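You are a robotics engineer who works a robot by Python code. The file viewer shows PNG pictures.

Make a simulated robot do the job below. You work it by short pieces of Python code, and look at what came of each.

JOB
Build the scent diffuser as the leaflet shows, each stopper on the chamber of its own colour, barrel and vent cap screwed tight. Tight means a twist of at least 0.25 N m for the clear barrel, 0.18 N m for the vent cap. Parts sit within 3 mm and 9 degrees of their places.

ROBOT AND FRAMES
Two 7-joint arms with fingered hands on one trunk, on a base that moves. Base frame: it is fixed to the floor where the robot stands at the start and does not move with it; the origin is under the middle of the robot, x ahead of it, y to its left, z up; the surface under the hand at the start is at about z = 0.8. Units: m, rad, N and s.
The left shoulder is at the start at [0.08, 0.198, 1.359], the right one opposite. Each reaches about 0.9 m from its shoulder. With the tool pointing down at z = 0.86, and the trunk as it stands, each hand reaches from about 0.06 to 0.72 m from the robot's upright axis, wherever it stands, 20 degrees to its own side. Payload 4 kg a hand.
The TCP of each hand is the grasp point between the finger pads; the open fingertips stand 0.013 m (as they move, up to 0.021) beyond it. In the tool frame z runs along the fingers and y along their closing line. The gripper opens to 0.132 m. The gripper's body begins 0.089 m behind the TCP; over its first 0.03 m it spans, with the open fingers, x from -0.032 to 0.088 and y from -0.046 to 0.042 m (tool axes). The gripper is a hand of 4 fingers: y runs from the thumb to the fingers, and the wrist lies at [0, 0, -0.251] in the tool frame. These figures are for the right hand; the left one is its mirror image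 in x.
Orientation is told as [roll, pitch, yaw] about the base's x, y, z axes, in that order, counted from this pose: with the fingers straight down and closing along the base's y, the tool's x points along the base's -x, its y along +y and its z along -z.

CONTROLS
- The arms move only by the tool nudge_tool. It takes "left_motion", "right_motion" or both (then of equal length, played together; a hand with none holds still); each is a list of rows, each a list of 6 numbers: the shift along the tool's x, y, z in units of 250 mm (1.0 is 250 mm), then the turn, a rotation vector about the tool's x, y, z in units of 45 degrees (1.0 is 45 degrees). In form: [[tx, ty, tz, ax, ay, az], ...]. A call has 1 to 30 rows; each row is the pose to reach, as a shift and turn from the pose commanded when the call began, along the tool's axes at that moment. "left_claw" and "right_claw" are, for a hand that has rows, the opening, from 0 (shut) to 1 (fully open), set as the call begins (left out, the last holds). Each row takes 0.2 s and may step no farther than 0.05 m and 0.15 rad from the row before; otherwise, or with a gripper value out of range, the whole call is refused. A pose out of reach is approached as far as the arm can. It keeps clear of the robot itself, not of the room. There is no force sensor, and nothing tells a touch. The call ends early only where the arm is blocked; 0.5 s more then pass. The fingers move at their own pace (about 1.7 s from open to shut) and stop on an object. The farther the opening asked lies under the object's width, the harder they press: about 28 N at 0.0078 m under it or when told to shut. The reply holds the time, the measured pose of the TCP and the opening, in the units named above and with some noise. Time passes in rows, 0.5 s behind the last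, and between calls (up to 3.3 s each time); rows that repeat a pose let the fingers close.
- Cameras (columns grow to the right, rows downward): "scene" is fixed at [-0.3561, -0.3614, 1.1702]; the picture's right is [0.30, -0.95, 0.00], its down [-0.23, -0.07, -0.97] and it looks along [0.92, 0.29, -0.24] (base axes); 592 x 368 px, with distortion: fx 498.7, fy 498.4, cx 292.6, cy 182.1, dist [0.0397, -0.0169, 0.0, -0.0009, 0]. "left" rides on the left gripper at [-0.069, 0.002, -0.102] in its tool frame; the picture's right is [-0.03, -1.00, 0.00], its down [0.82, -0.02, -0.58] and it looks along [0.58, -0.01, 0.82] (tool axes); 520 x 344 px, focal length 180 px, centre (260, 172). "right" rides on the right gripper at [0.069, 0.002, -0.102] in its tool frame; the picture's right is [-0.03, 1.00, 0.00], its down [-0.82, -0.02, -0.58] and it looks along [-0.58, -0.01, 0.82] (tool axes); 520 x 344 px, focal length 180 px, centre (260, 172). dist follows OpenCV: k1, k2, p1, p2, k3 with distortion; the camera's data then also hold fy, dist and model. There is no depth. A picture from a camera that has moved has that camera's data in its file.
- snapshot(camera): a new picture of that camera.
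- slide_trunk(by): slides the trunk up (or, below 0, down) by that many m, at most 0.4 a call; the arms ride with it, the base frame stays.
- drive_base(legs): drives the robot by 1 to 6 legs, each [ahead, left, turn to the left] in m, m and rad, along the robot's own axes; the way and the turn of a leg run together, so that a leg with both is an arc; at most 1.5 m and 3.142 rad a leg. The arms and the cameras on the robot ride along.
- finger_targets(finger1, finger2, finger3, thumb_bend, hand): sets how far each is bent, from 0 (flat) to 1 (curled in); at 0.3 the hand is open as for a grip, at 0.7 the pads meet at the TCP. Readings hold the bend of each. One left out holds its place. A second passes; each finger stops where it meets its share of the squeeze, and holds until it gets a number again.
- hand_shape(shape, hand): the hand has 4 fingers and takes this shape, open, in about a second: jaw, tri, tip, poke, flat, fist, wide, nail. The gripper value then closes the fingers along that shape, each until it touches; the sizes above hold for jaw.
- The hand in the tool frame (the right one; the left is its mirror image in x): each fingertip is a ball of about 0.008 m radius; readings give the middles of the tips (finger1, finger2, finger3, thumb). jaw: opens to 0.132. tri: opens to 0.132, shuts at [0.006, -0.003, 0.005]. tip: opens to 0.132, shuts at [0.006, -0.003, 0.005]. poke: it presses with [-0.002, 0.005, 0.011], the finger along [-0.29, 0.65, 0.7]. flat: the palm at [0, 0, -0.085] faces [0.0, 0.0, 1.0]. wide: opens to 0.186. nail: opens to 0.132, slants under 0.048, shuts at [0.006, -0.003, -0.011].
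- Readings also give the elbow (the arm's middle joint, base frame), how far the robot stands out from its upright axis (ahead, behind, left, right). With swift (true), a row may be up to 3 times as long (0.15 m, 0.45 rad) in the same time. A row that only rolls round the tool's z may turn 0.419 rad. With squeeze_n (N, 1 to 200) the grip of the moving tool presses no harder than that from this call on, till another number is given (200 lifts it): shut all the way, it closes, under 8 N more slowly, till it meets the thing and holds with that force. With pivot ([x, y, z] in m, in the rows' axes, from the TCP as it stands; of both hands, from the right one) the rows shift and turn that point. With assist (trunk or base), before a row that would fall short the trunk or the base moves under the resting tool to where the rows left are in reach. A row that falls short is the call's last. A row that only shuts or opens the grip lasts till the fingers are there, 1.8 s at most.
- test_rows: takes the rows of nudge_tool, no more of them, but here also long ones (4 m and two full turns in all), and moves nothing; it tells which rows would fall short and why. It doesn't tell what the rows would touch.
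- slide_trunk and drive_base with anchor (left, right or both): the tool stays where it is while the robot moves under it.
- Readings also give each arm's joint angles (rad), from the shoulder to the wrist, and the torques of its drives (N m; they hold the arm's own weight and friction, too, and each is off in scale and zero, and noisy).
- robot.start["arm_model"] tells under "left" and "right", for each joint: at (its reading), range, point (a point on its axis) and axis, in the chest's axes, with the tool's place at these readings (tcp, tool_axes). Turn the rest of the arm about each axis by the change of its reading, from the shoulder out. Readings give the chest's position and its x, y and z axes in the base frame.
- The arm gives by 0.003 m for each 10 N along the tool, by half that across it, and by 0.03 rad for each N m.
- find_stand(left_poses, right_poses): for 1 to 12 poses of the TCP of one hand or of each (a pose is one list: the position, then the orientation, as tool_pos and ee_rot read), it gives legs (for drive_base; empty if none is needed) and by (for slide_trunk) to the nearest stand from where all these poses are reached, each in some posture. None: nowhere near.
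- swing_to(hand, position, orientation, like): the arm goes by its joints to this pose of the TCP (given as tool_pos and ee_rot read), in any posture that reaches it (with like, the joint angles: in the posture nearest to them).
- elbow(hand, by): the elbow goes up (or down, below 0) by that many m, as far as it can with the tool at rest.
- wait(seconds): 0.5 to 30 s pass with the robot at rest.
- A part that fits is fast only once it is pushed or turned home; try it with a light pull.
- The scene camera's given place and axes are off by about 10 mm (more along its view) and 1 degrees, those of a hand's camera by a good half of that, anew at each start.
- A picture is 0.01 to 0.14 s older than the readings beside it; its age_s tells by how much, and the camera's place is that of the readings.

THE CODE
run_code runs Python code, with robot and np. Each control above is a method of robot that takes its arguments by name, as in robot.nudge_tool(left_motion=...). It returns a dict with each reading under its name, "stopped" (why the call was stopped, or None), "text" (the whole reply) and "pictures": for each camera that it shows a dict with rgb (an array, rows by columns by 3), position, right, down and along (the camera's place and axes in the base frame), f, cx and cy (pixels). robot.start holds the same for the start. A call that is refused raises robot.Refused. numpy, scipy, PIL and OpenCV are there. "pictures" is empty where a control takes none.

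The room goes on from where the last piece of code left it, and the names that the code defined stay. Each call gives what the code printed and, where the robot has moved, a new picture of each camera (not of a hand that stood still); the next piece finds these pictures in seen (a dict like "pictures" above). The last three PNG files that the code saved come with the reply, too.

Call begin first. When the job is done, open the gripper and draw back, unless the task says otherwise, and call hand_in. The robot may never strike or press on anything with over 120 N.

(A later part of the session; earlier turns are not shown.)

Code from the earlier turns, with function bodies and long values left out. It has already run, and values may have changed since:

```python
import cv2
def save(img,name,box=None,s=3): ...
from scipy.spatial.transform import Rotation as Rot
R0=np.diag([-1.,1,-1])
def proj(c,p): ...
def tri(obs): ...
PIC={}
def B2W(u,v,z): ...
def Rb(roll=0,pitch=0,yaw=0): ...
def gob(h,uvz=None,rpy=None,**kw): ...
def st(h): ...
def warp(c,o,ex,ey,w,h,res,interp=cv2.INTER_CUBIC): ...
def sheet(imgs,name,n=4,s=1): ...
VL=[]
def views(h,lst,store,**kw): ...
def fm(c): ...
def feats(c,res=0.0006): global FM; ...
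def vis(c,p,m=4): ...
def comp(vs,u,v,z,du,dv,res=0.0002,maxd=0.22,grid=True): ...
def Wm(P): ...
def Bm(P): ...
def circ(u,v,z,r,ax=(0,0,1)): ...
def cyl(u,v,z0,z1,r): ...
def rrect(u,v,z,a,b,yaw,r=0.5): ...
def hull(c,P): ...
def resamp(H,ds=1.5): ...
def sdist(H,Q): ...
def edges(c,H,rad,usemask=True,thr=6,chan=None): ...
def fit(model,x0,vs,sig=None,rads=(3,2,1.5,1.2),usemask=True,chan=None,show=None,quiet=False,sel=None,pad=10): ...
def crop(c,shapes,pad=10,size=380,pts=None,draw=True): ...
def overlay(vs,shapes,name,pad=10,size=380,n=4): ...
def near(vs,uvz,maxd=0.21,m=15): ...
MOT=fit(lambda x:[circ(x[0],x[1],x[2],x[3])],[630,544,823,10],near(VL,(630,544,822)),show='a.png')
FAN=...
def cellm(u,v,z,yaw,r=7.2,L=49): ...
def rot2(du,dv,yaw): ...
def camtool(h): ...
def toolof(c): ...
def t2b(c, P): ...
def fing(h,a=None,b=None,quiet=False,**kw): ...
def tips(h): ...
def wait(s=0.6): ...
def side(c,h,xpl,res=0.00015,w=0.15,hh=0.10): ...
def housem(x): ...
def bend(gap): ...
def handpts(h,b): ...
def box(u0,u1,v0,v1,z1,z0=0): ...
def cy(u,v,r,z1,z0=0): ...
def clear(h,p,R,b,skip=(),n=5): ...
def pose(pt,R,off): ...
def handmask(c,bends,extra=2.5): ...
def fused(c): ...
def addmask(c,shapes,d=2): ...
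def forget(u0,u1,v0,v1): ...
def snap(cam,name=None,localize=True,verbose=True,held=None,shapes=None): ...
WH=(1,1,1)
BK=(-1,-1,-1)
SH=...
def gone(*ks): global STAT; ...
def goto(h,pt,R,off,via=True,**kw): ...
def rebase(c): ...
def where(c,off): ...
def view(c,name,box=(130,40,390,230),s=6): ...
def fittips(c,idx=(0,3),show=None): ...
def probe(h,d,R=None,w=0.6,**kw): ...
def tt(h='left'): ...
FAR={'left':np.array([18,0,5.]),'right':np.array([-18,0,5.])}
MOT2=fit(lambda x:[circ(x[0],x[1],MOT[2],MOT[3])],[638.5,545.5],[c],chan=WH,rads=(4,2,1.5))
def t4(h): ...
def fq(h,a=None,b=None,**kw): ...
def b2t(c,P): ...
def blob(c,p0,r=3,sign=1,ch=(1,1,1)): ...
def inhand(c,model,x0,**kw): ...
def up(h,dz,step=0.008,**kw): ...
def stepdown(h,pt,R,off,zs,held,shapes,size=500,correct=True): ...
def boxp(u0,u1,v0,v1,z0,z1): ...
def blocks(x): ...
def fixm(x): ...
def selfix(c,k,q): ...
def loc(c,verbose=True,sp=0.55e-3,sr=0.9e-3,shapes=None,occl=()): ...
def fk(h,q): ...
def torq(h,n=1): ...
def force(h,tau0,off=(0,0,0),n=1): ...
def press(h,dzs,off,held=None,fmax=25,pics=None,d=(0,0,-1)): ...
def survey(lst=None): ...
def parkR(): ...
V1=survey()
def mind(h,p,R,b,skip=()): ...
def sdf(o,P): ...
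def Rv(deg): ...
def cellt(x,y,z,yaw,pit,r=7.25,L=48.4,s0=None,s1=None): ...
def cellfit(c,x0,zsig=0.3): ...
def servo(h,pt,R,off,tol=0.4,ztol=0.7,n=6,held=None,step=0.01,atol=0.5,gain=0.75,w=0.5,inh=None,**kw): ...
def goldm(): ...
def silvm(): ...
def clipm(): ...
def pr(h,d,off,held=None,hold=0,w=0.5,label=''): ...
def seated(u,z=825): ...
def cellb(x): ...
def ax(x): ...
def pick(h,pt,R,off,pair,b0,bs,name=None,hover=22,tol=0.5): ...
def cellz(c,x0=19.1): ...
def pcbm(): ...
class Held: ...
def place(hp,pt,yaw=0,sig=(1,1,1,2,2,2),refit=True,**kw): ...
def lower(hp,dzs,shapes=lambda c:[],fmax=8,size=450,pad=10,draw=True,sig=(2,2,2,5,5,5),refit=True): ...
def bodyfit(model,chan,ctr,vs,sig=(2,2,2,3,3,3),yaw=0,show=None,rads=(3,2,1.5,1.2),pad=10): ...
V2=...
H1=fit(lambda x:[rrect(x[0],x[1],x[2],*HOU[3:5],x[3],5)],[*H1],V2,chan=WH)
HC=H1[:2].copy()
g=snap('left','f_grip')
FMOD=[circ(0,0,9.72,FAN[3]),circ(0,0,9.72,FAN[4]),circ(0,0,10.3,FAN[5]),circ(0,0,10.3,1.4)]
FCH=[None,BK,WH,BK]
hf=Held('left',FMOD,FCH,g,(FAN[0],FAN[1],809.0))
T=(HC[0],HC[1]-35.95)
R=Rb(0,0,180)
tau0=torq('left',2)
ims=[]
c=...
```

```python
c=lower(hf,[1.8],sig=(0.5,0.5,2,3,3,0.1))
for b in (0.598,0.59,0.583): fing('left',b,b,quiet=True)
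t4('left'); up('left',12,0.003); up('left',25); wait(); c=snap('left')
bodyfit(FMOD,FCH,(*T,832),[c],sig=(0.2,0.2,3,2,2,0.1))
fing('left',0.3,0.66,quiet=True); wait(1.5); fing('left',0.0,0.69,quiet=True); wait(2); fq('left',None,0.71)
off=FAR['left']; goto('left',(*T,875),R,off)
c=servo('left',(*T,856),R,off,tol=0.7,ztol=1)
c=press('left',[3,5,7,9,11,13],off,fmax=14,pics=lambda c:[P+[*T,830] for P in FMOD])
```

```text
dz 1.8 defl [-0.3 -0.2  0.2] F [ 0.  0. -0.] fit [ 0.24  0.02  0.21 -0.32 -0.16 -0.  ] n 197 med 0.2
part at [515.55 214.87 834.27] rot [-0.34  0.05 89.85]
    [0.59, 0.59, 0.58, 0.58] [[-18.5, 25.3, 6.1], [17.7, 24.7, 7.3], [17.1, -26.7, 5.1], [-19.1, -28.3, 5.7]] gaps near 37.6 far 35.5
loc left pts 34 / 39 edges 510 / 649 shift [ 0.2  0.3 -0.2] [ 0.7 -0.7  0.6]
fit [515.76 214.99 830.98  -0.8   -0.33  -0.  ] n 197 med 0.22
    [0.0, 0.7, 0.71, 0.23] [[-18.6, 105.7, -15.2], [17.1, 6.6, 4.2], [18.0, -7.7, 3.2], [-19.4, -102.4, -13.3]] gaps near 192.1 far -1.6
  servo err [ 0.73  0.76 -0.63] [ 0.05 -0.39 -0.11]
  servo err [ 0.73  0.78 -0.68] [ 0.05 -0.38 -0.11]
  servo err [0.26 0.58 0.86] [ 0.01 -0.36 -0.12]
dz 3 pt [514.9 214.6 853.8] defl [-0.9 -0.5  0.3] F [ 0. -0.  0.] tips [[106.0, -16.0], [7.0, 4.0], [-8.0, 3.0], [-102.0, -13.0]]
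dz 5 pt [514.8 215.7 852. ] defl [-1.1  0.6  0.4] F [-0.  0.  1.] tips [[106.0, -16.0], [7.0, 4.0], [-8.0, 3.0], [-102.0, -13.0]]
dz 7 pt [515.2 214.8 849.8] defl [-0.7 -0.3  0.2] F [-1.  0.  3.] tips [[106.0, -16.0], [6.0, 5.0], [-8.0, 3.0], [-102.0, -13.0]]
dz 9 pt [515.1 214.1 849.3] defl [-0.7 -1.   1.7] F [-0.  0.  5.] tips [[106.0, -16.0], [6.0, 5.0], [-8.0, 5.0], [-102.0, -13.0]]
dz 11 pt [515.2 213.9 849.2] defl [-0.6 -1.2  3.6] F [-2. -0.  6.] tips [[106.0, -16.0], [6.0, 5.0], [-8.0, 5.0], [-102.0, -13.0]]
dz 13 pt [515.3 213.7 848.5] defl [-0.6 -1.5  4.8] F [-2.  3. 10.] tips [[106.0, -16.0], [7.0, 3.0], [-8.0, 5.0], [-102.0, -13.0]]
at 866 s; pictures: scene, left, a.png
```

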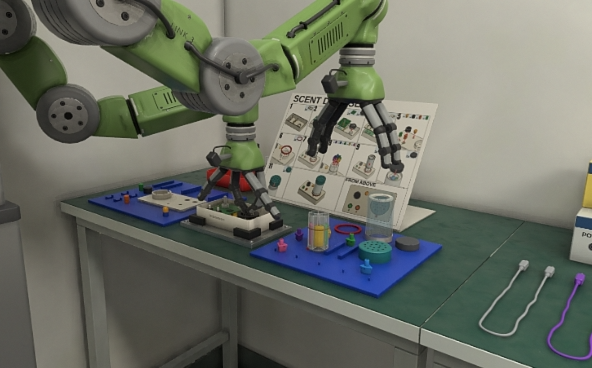

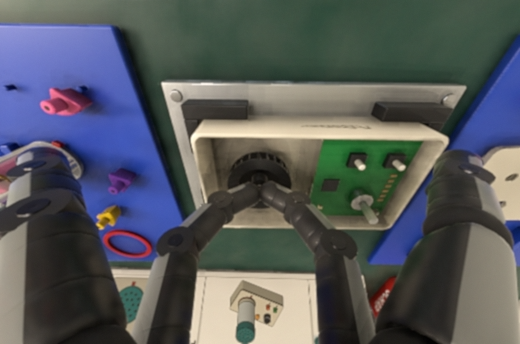

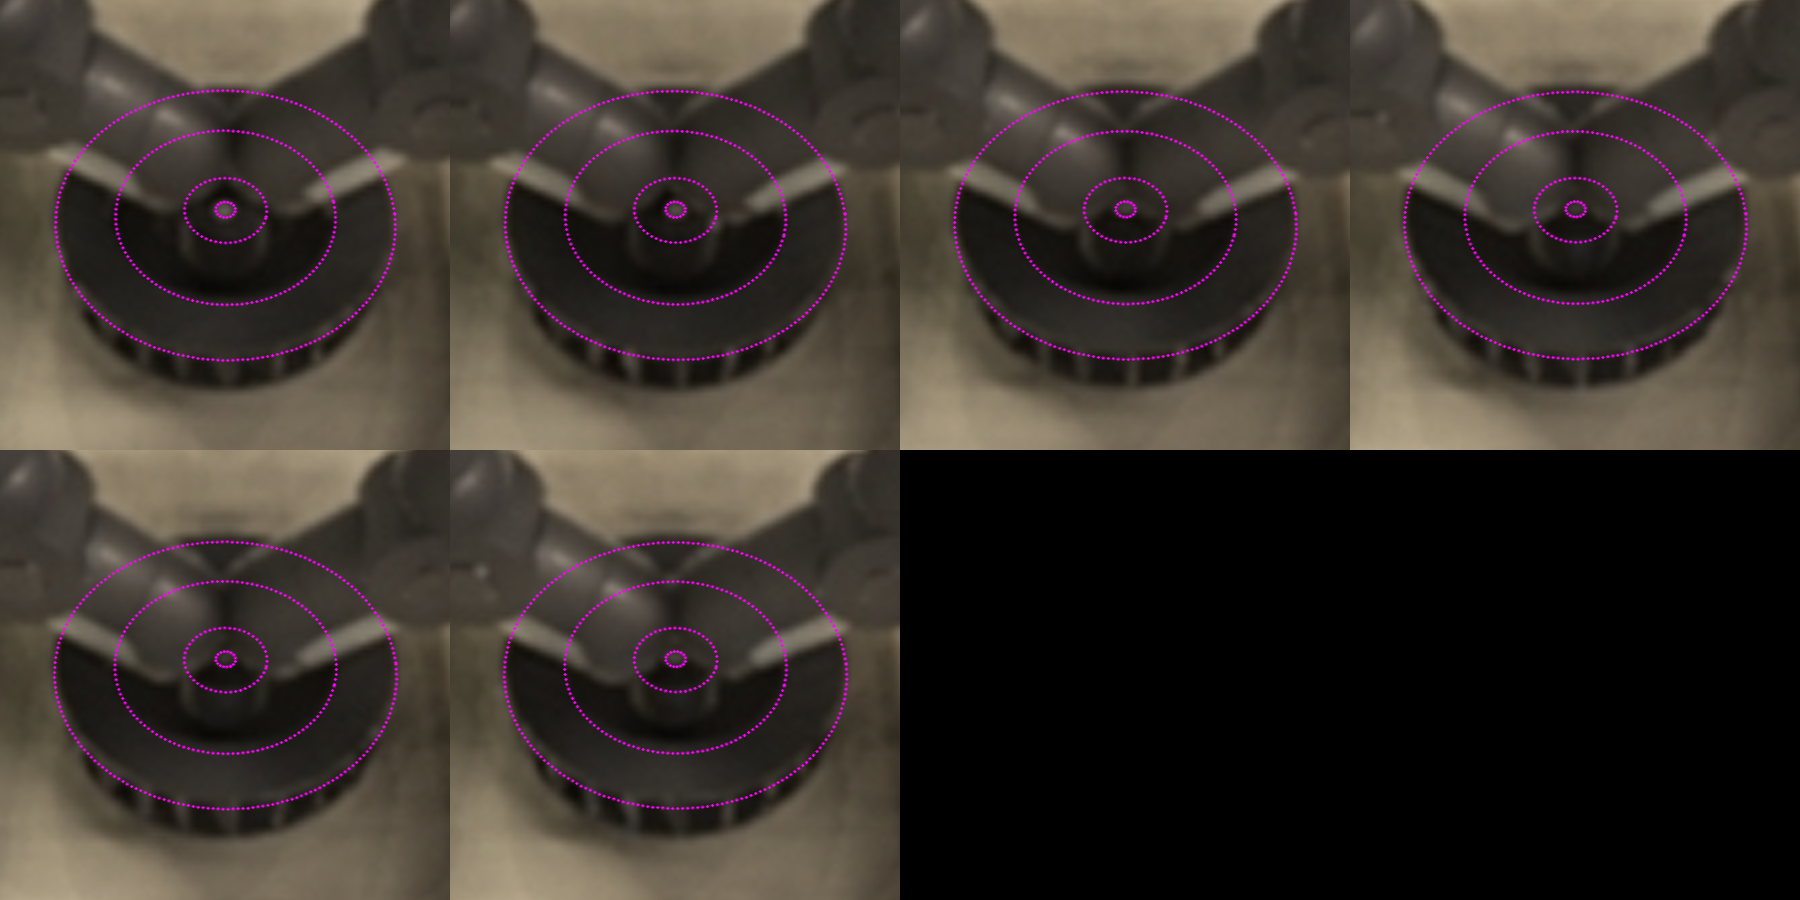

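```python
import inspect
c=press('left',[1.5,3.0],FAR['left'],fmax=14)
up('left',14,0.003); up('left',30); st('left')
c=snap('left'); view(c,'a.png',(100,20,420,260),4)
```

```text
dz 1.5 pt [515.8 213.8 847.8] defl [-0.1 -1.4  5.6] F [-0. -2.  1.] tips [[106.0, -16.0], [7.0, 3.0], [-8.0, 5.0], [-102.0, -13.0]]
dz 3.0 pt [516.  213.3 847.6] defl [ 0.1 -1.9  6.8] F [-1.  0.  5.] tips [[106.0, -16.0], [7.0, 3.0], [-8.0, 4.0], [-102.0, -13.0]]
left uvz [0.4963 0.2147 0.8896] rpy [  0.1   0.5 179.9] w 0.1941 err mm [-1.5 -0.5  0.2] deg [-0.1 -0.5 -0.1] q [-0.53 -0.03  0.43  1.52  2.17  2.48  1.15]
loc left pts 24 / 37 edges 508 / 623 shift [0.1 0.5 0.8] [-0.7 -0.5  0.3]
at 870 s; pictures: scene, left, a.png
```

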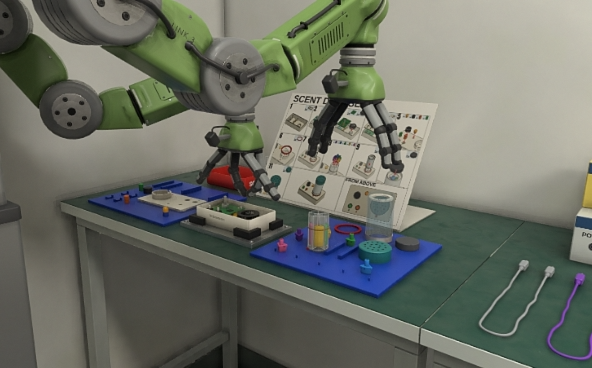

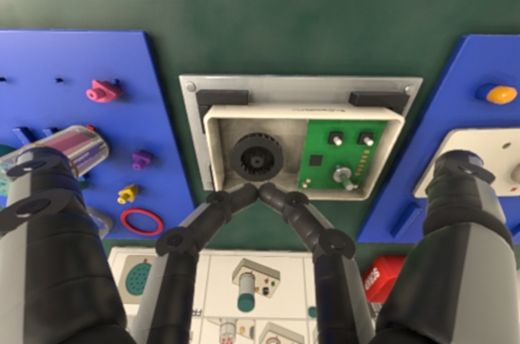

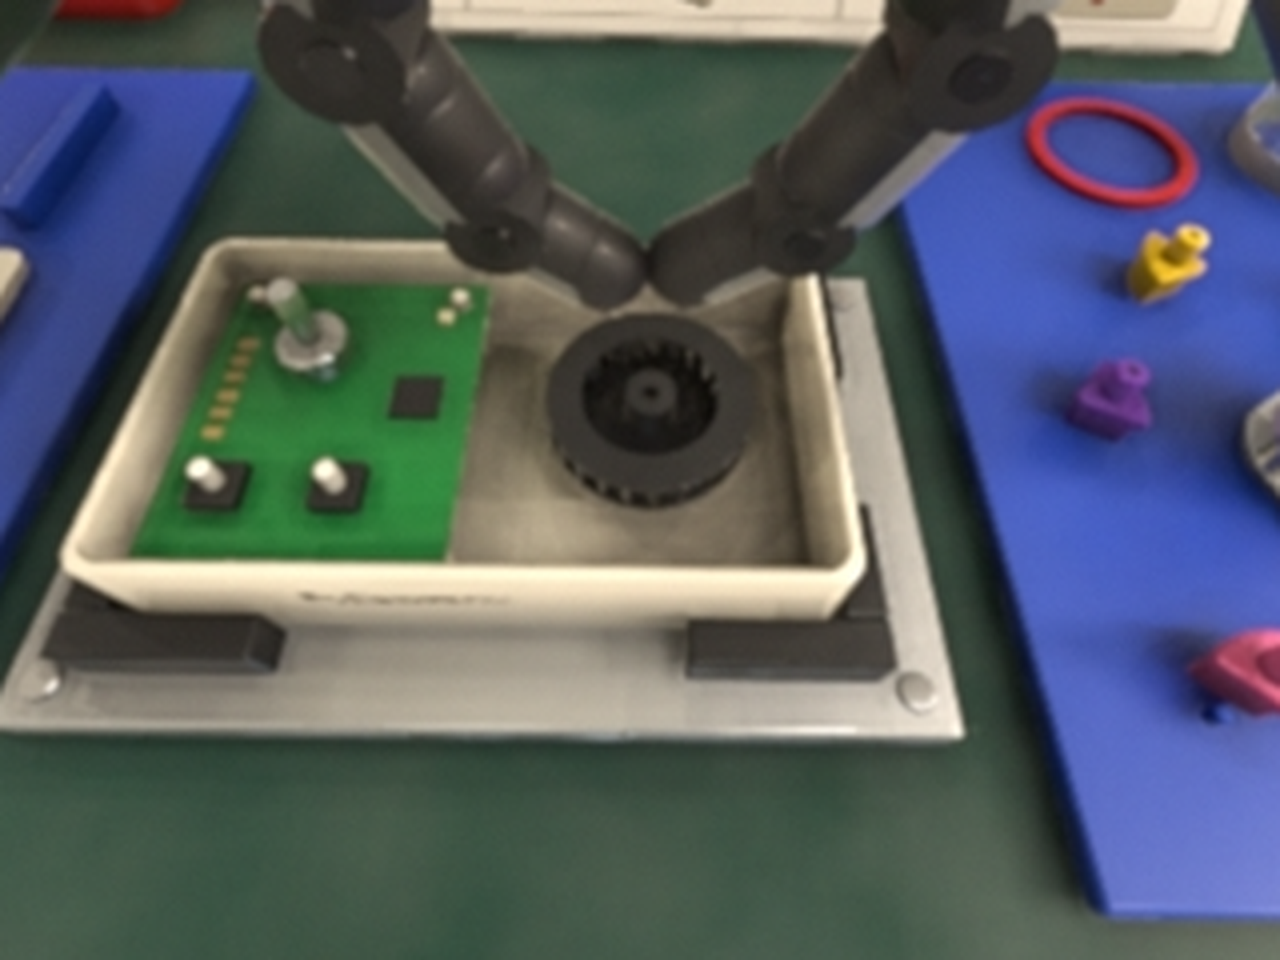

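```python
up('left',45,0.02)
fing('left',0.3,0.3,quiet=True)
gob('left',(0.52,0.485,0.95),(0,0,180))
V3=survey()
parkR()
def fanm(x): return [cyl(x[0],x[1],x[2]-10,x[2],24)]
x=fit(fanm,[515.7,214.9,840.6],V3,sig=[2,2,2],chan=BK,show='a.png')
xb=bodyfit([cyl(0,0,-10,0,24)],BK,x,V3)
sheet([cv2.resize(c['rgb'][::-1,::-1],None,fx=1.8,fy=1.8,interpolation=cv2.INTER_CUBIC) for c in V3],'b.png',2)
```

```text
left uvz [0.5176 0.4802 0.9502] rpy [  0.1   0.3 179.9] w 0.1377 err mm [-2.4 -4.8  0.2] deg [-0.1 -0.3 -0.1] q [ 0.18 -0.31  0.9   1.43  1.98  2.71  0.24]
right uvz [0.4994 0.2599 0.9008] rpy [  0.   -0.1 169.9] w 0.1308 err mm [-0.6 -0.1  0.8] deg [ 0.   0.1 -0.1] q [-0.61 -0.09  0.74  1.21  2.26  2.36 -1.68]
fit [515.57 214.67 842.95] n 263 med 0.2
fit [515.57 214.75 842.97  -0.9   -0.32  -0.87] n 264 med 0.21
at 892 s; pictures: scene, left, a.png, b.png
```

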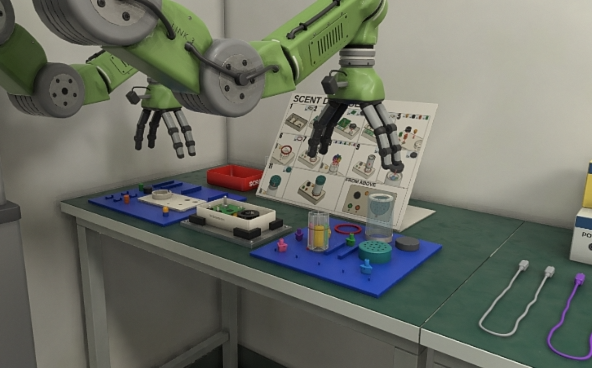

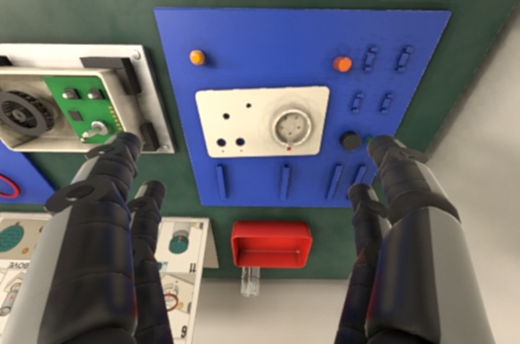

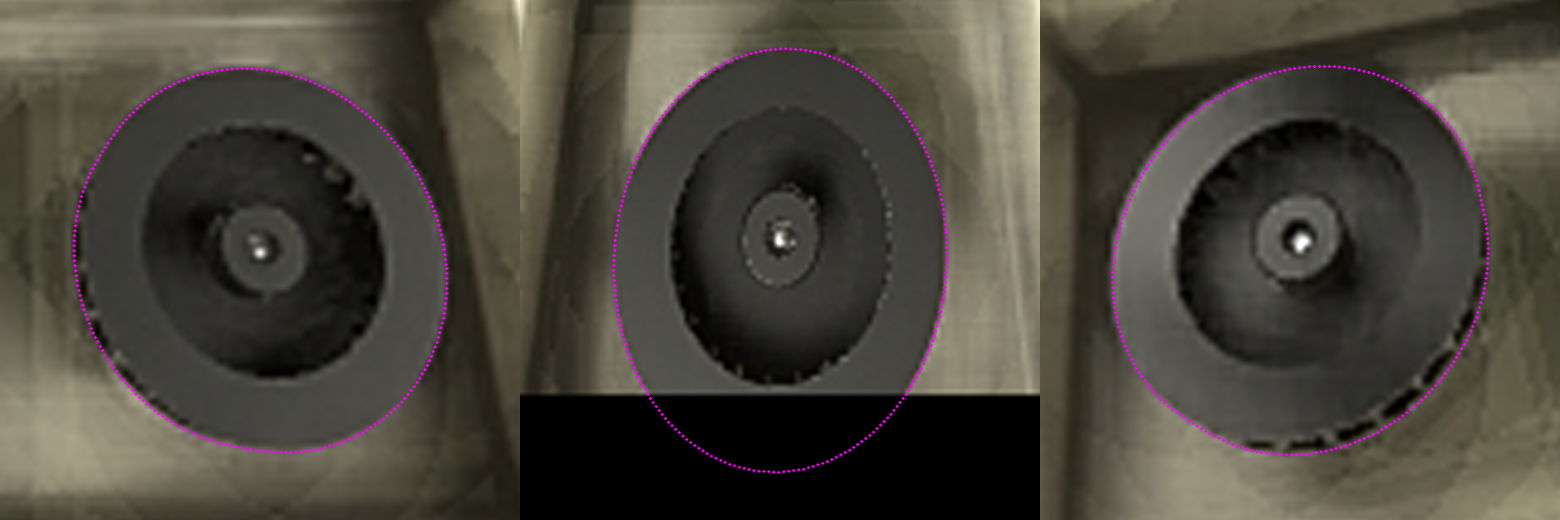

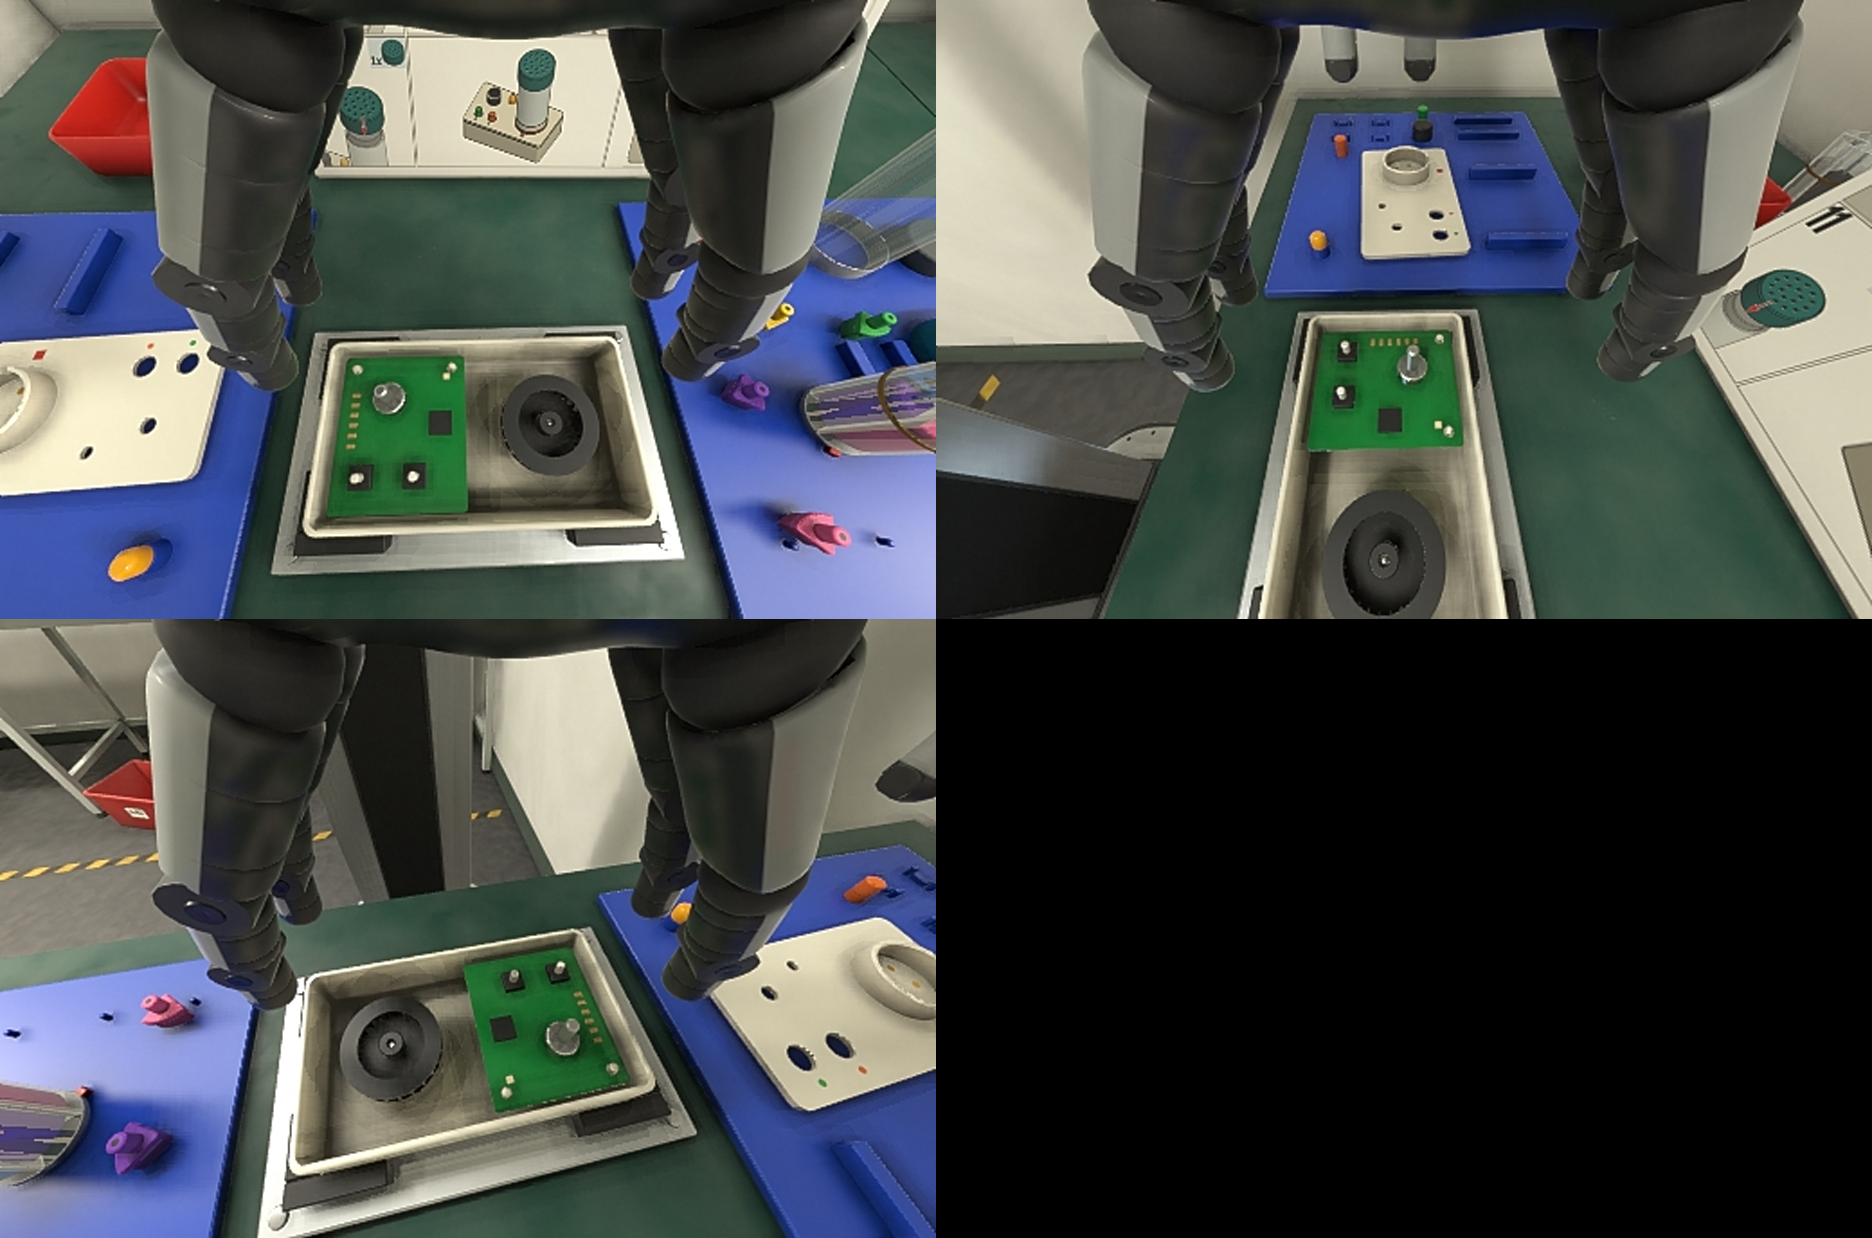

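```python
x=fit(lambda x:[cyl(x[0],x[1],x[2]-x[4],x[2],x[3]),circ(x[0],x[1],x[2],x[5])],[515.6,214.7,842.9,24,10,14],V3,sig=[2,2,3,1,3,2],chan=[BK,BK],show='a.png')
xh=fit(lambda x:[circ(x[0],x[1],x[2],x[3])],[515.6,214.7,842,5],V3,sig=[2,2,3,1],chan=WH,show='b.png')
p0=Wm((515.6,214.7,841)); print(Bm(tri([(c,*blob(c,proj(c,p0).ravel(),2)) for c in V3])[0]))
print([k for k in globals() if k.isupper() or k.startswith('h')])
for vs in (V1,V2):
    try:
        p0=Wm((515.6,214.7,839)); r=tri([(c,*blob(c,proj(c,p0).ravel(),2)) for c in vs if vis(c,p0,8)]); print(Bm(r[0]),r[1])
    except Exception as e: print(e)
overlay(V2+V1,[cyl(515.6,214.8,829,840,1.2)],'c.png',pad=14)
```

```text
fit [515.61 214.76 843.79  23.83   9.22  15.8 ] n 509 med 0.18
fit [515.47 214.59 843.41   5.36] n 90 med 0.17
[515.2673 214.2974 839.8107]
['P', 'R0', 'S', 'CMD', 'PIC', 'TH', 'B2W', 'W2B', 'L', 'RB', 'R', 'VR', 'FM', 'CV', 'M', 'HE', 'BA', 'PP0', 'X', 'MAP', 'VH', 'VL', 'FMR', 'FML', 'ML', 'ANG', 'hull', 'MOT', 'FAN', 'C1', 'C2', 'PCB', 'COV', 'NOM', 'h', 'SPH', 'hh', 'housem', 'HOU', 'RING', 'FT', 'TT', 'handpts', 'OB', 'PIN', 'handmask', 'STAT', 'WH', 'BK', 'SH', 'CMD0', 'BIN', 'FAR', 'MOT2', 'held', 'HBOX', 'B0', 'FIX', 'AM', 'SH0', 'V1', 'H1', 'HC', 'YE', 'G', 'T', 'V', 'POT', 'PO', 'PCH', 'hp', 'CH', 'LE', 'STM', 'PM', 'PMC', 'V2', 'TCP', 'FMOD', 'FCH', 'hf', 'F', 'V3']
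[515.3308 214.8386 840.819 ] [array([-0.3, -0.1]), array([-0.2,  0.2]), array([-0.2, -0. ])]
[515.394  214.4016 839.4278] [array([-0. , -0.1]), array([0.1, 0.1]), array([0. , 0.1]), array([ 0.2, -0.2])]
at 892 s; pictures: a.png, b.png, c.png
```

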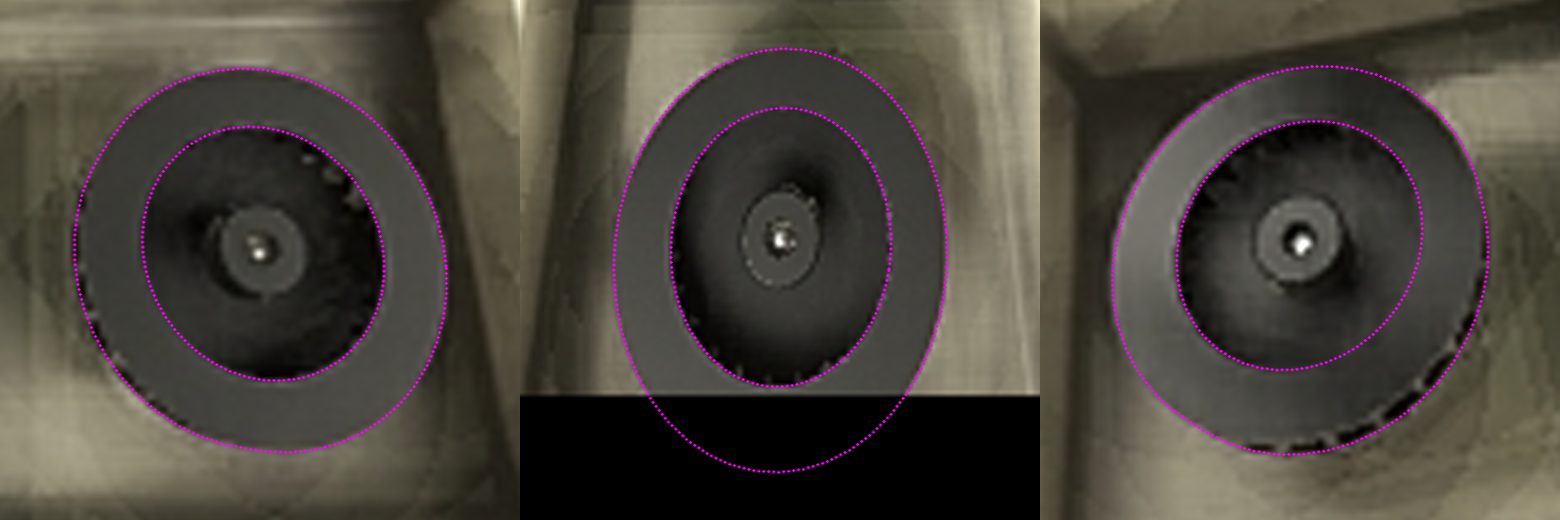

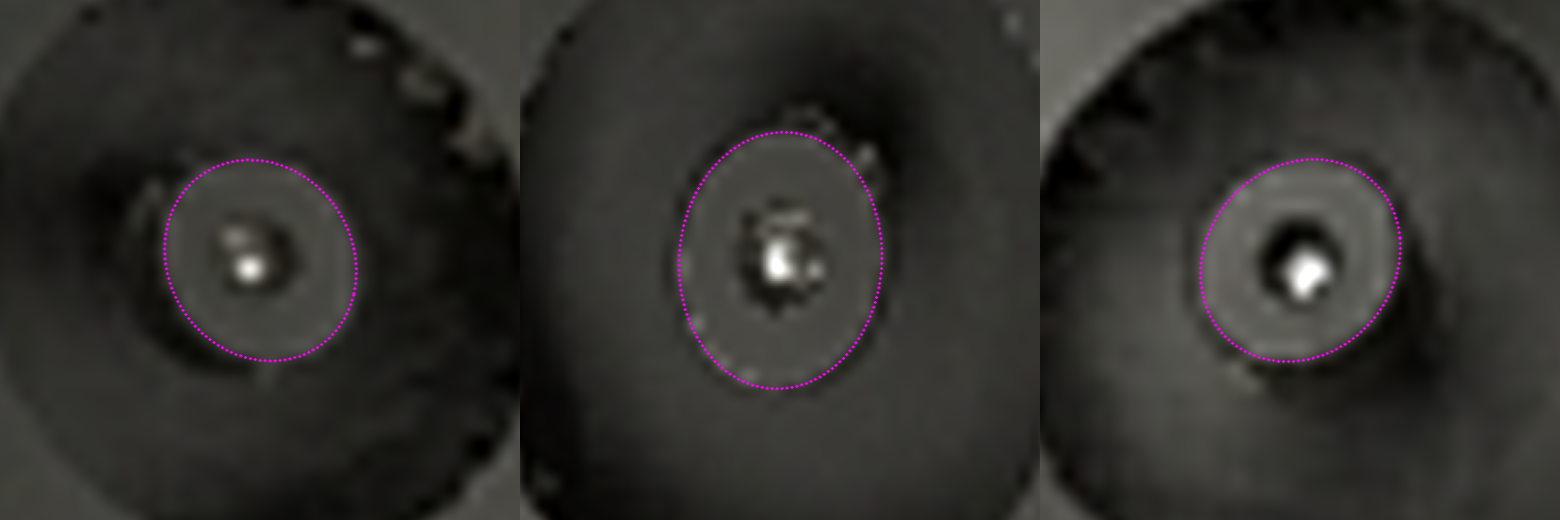

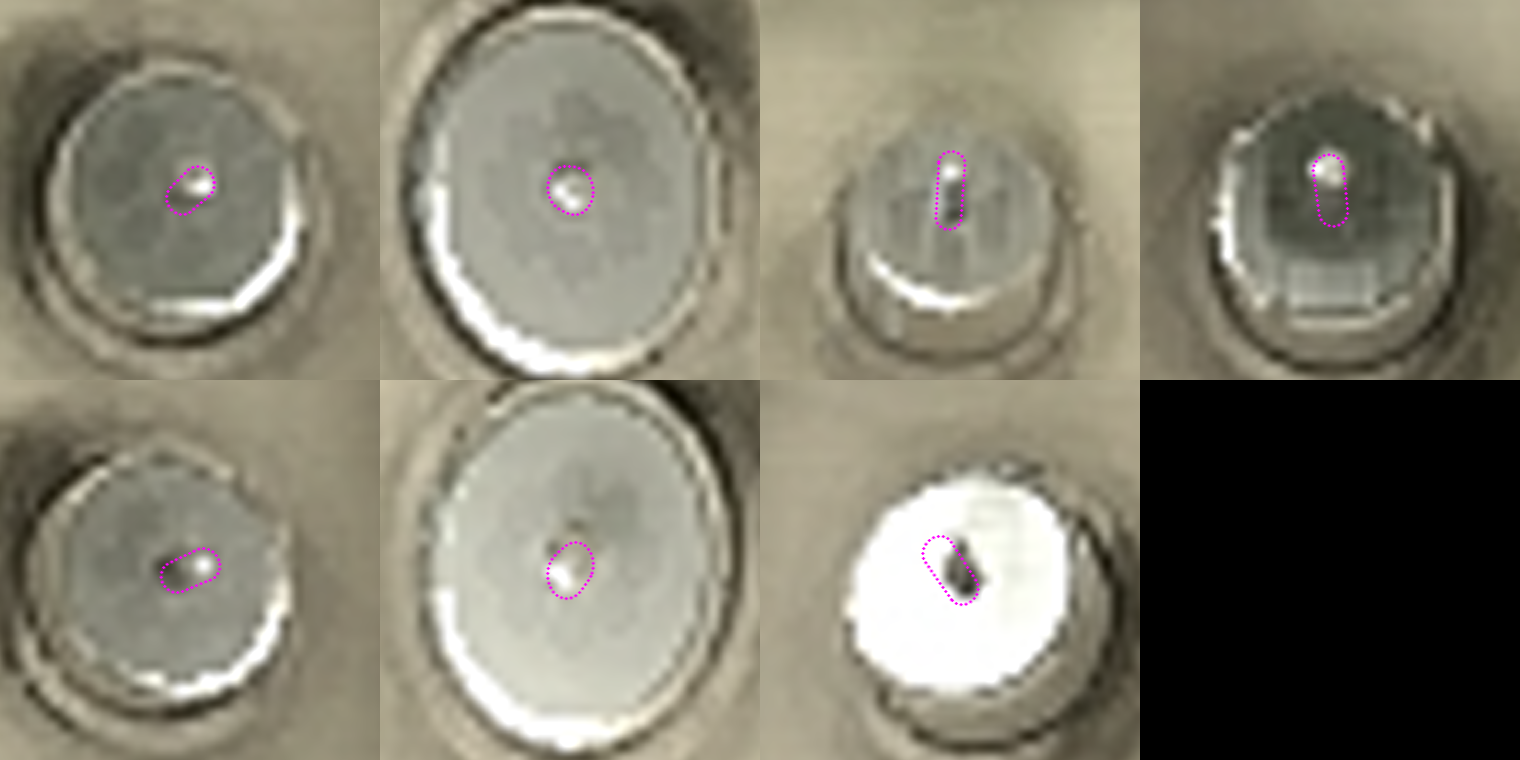

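```python
print(FAN,[ (P.min(0).round(1),P.max(0).round(1)) for P in FMOD],FCH, MOT, MOT2)
vs=near(VL,(FAN[0],FAN[1],815))[:9]
x=fit(lambda x:[cyl(x[0],x[1],x[2]-x[4],x[2],x[3]),circ(x[0],x[1],x[2],x[5]),circ(x[0],x[1],x[6],5.4)],[FAN[0],FAN[1],819,24,10,15.8,819],vs,sig=[2,2,3,1,3,2,3],chan=[None,BK,WH],show='a.png')
c=snap('left',verbose=False)
def leaf(c,v0,v1,z0,z1,res=0.00015):
    a=Wm((715+0.52*(z1-800),v1,z1)); dn=Wm((-0.52,0,-1)); L=np.linalg.norm(dn)*1e3*(z1-z0)*1e-3; dn=dn/np.linalg.norm(dn)
    return warp(c,a,B2W(0,-1,0),dn,(v1-v0)*1e-3,L,res,cv2.INTER_LANCZOS4)
save(np.vstack([leaf(PIC[k],-45,385,920,1060,0.00025) for k in ('f1','f2')]),'b.png',None,1)
save(np.vstack([leaf(PIC[k],-45,385,920,1060,0.00025) for k in ('f3','f4')]),'c.png',None,1)
```

```text
[623.7012 484.4072 818.7241  24.0898  15.6437   5.839  819.2904] [(array([-24.1, -24.1,   9.7]), array([24.1, 24.1,  9.7])), (array([-15.6, -15.6,   9.7]), array([15.6, 15.6,  9.7])), (array([-5.8, -5.8, 10.3]), array([ 5.8,  5.8, 10.3])), (array([-1.4, -1.4, 10.3]), array([ 1.4,  1.4, 10.3]))] [None, (-1, -1, -1), (1, 1, 1), (-1, -1, -1)] [629.297  543.8933 823.4383  10.2189] [638.4726 545.3929]
fit [623.71 484.38 818.91  23.97  10.24  15.62 818.79] n 1731 med 0.2
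at 892 s; pictures: a.png, b.png, c.png
```

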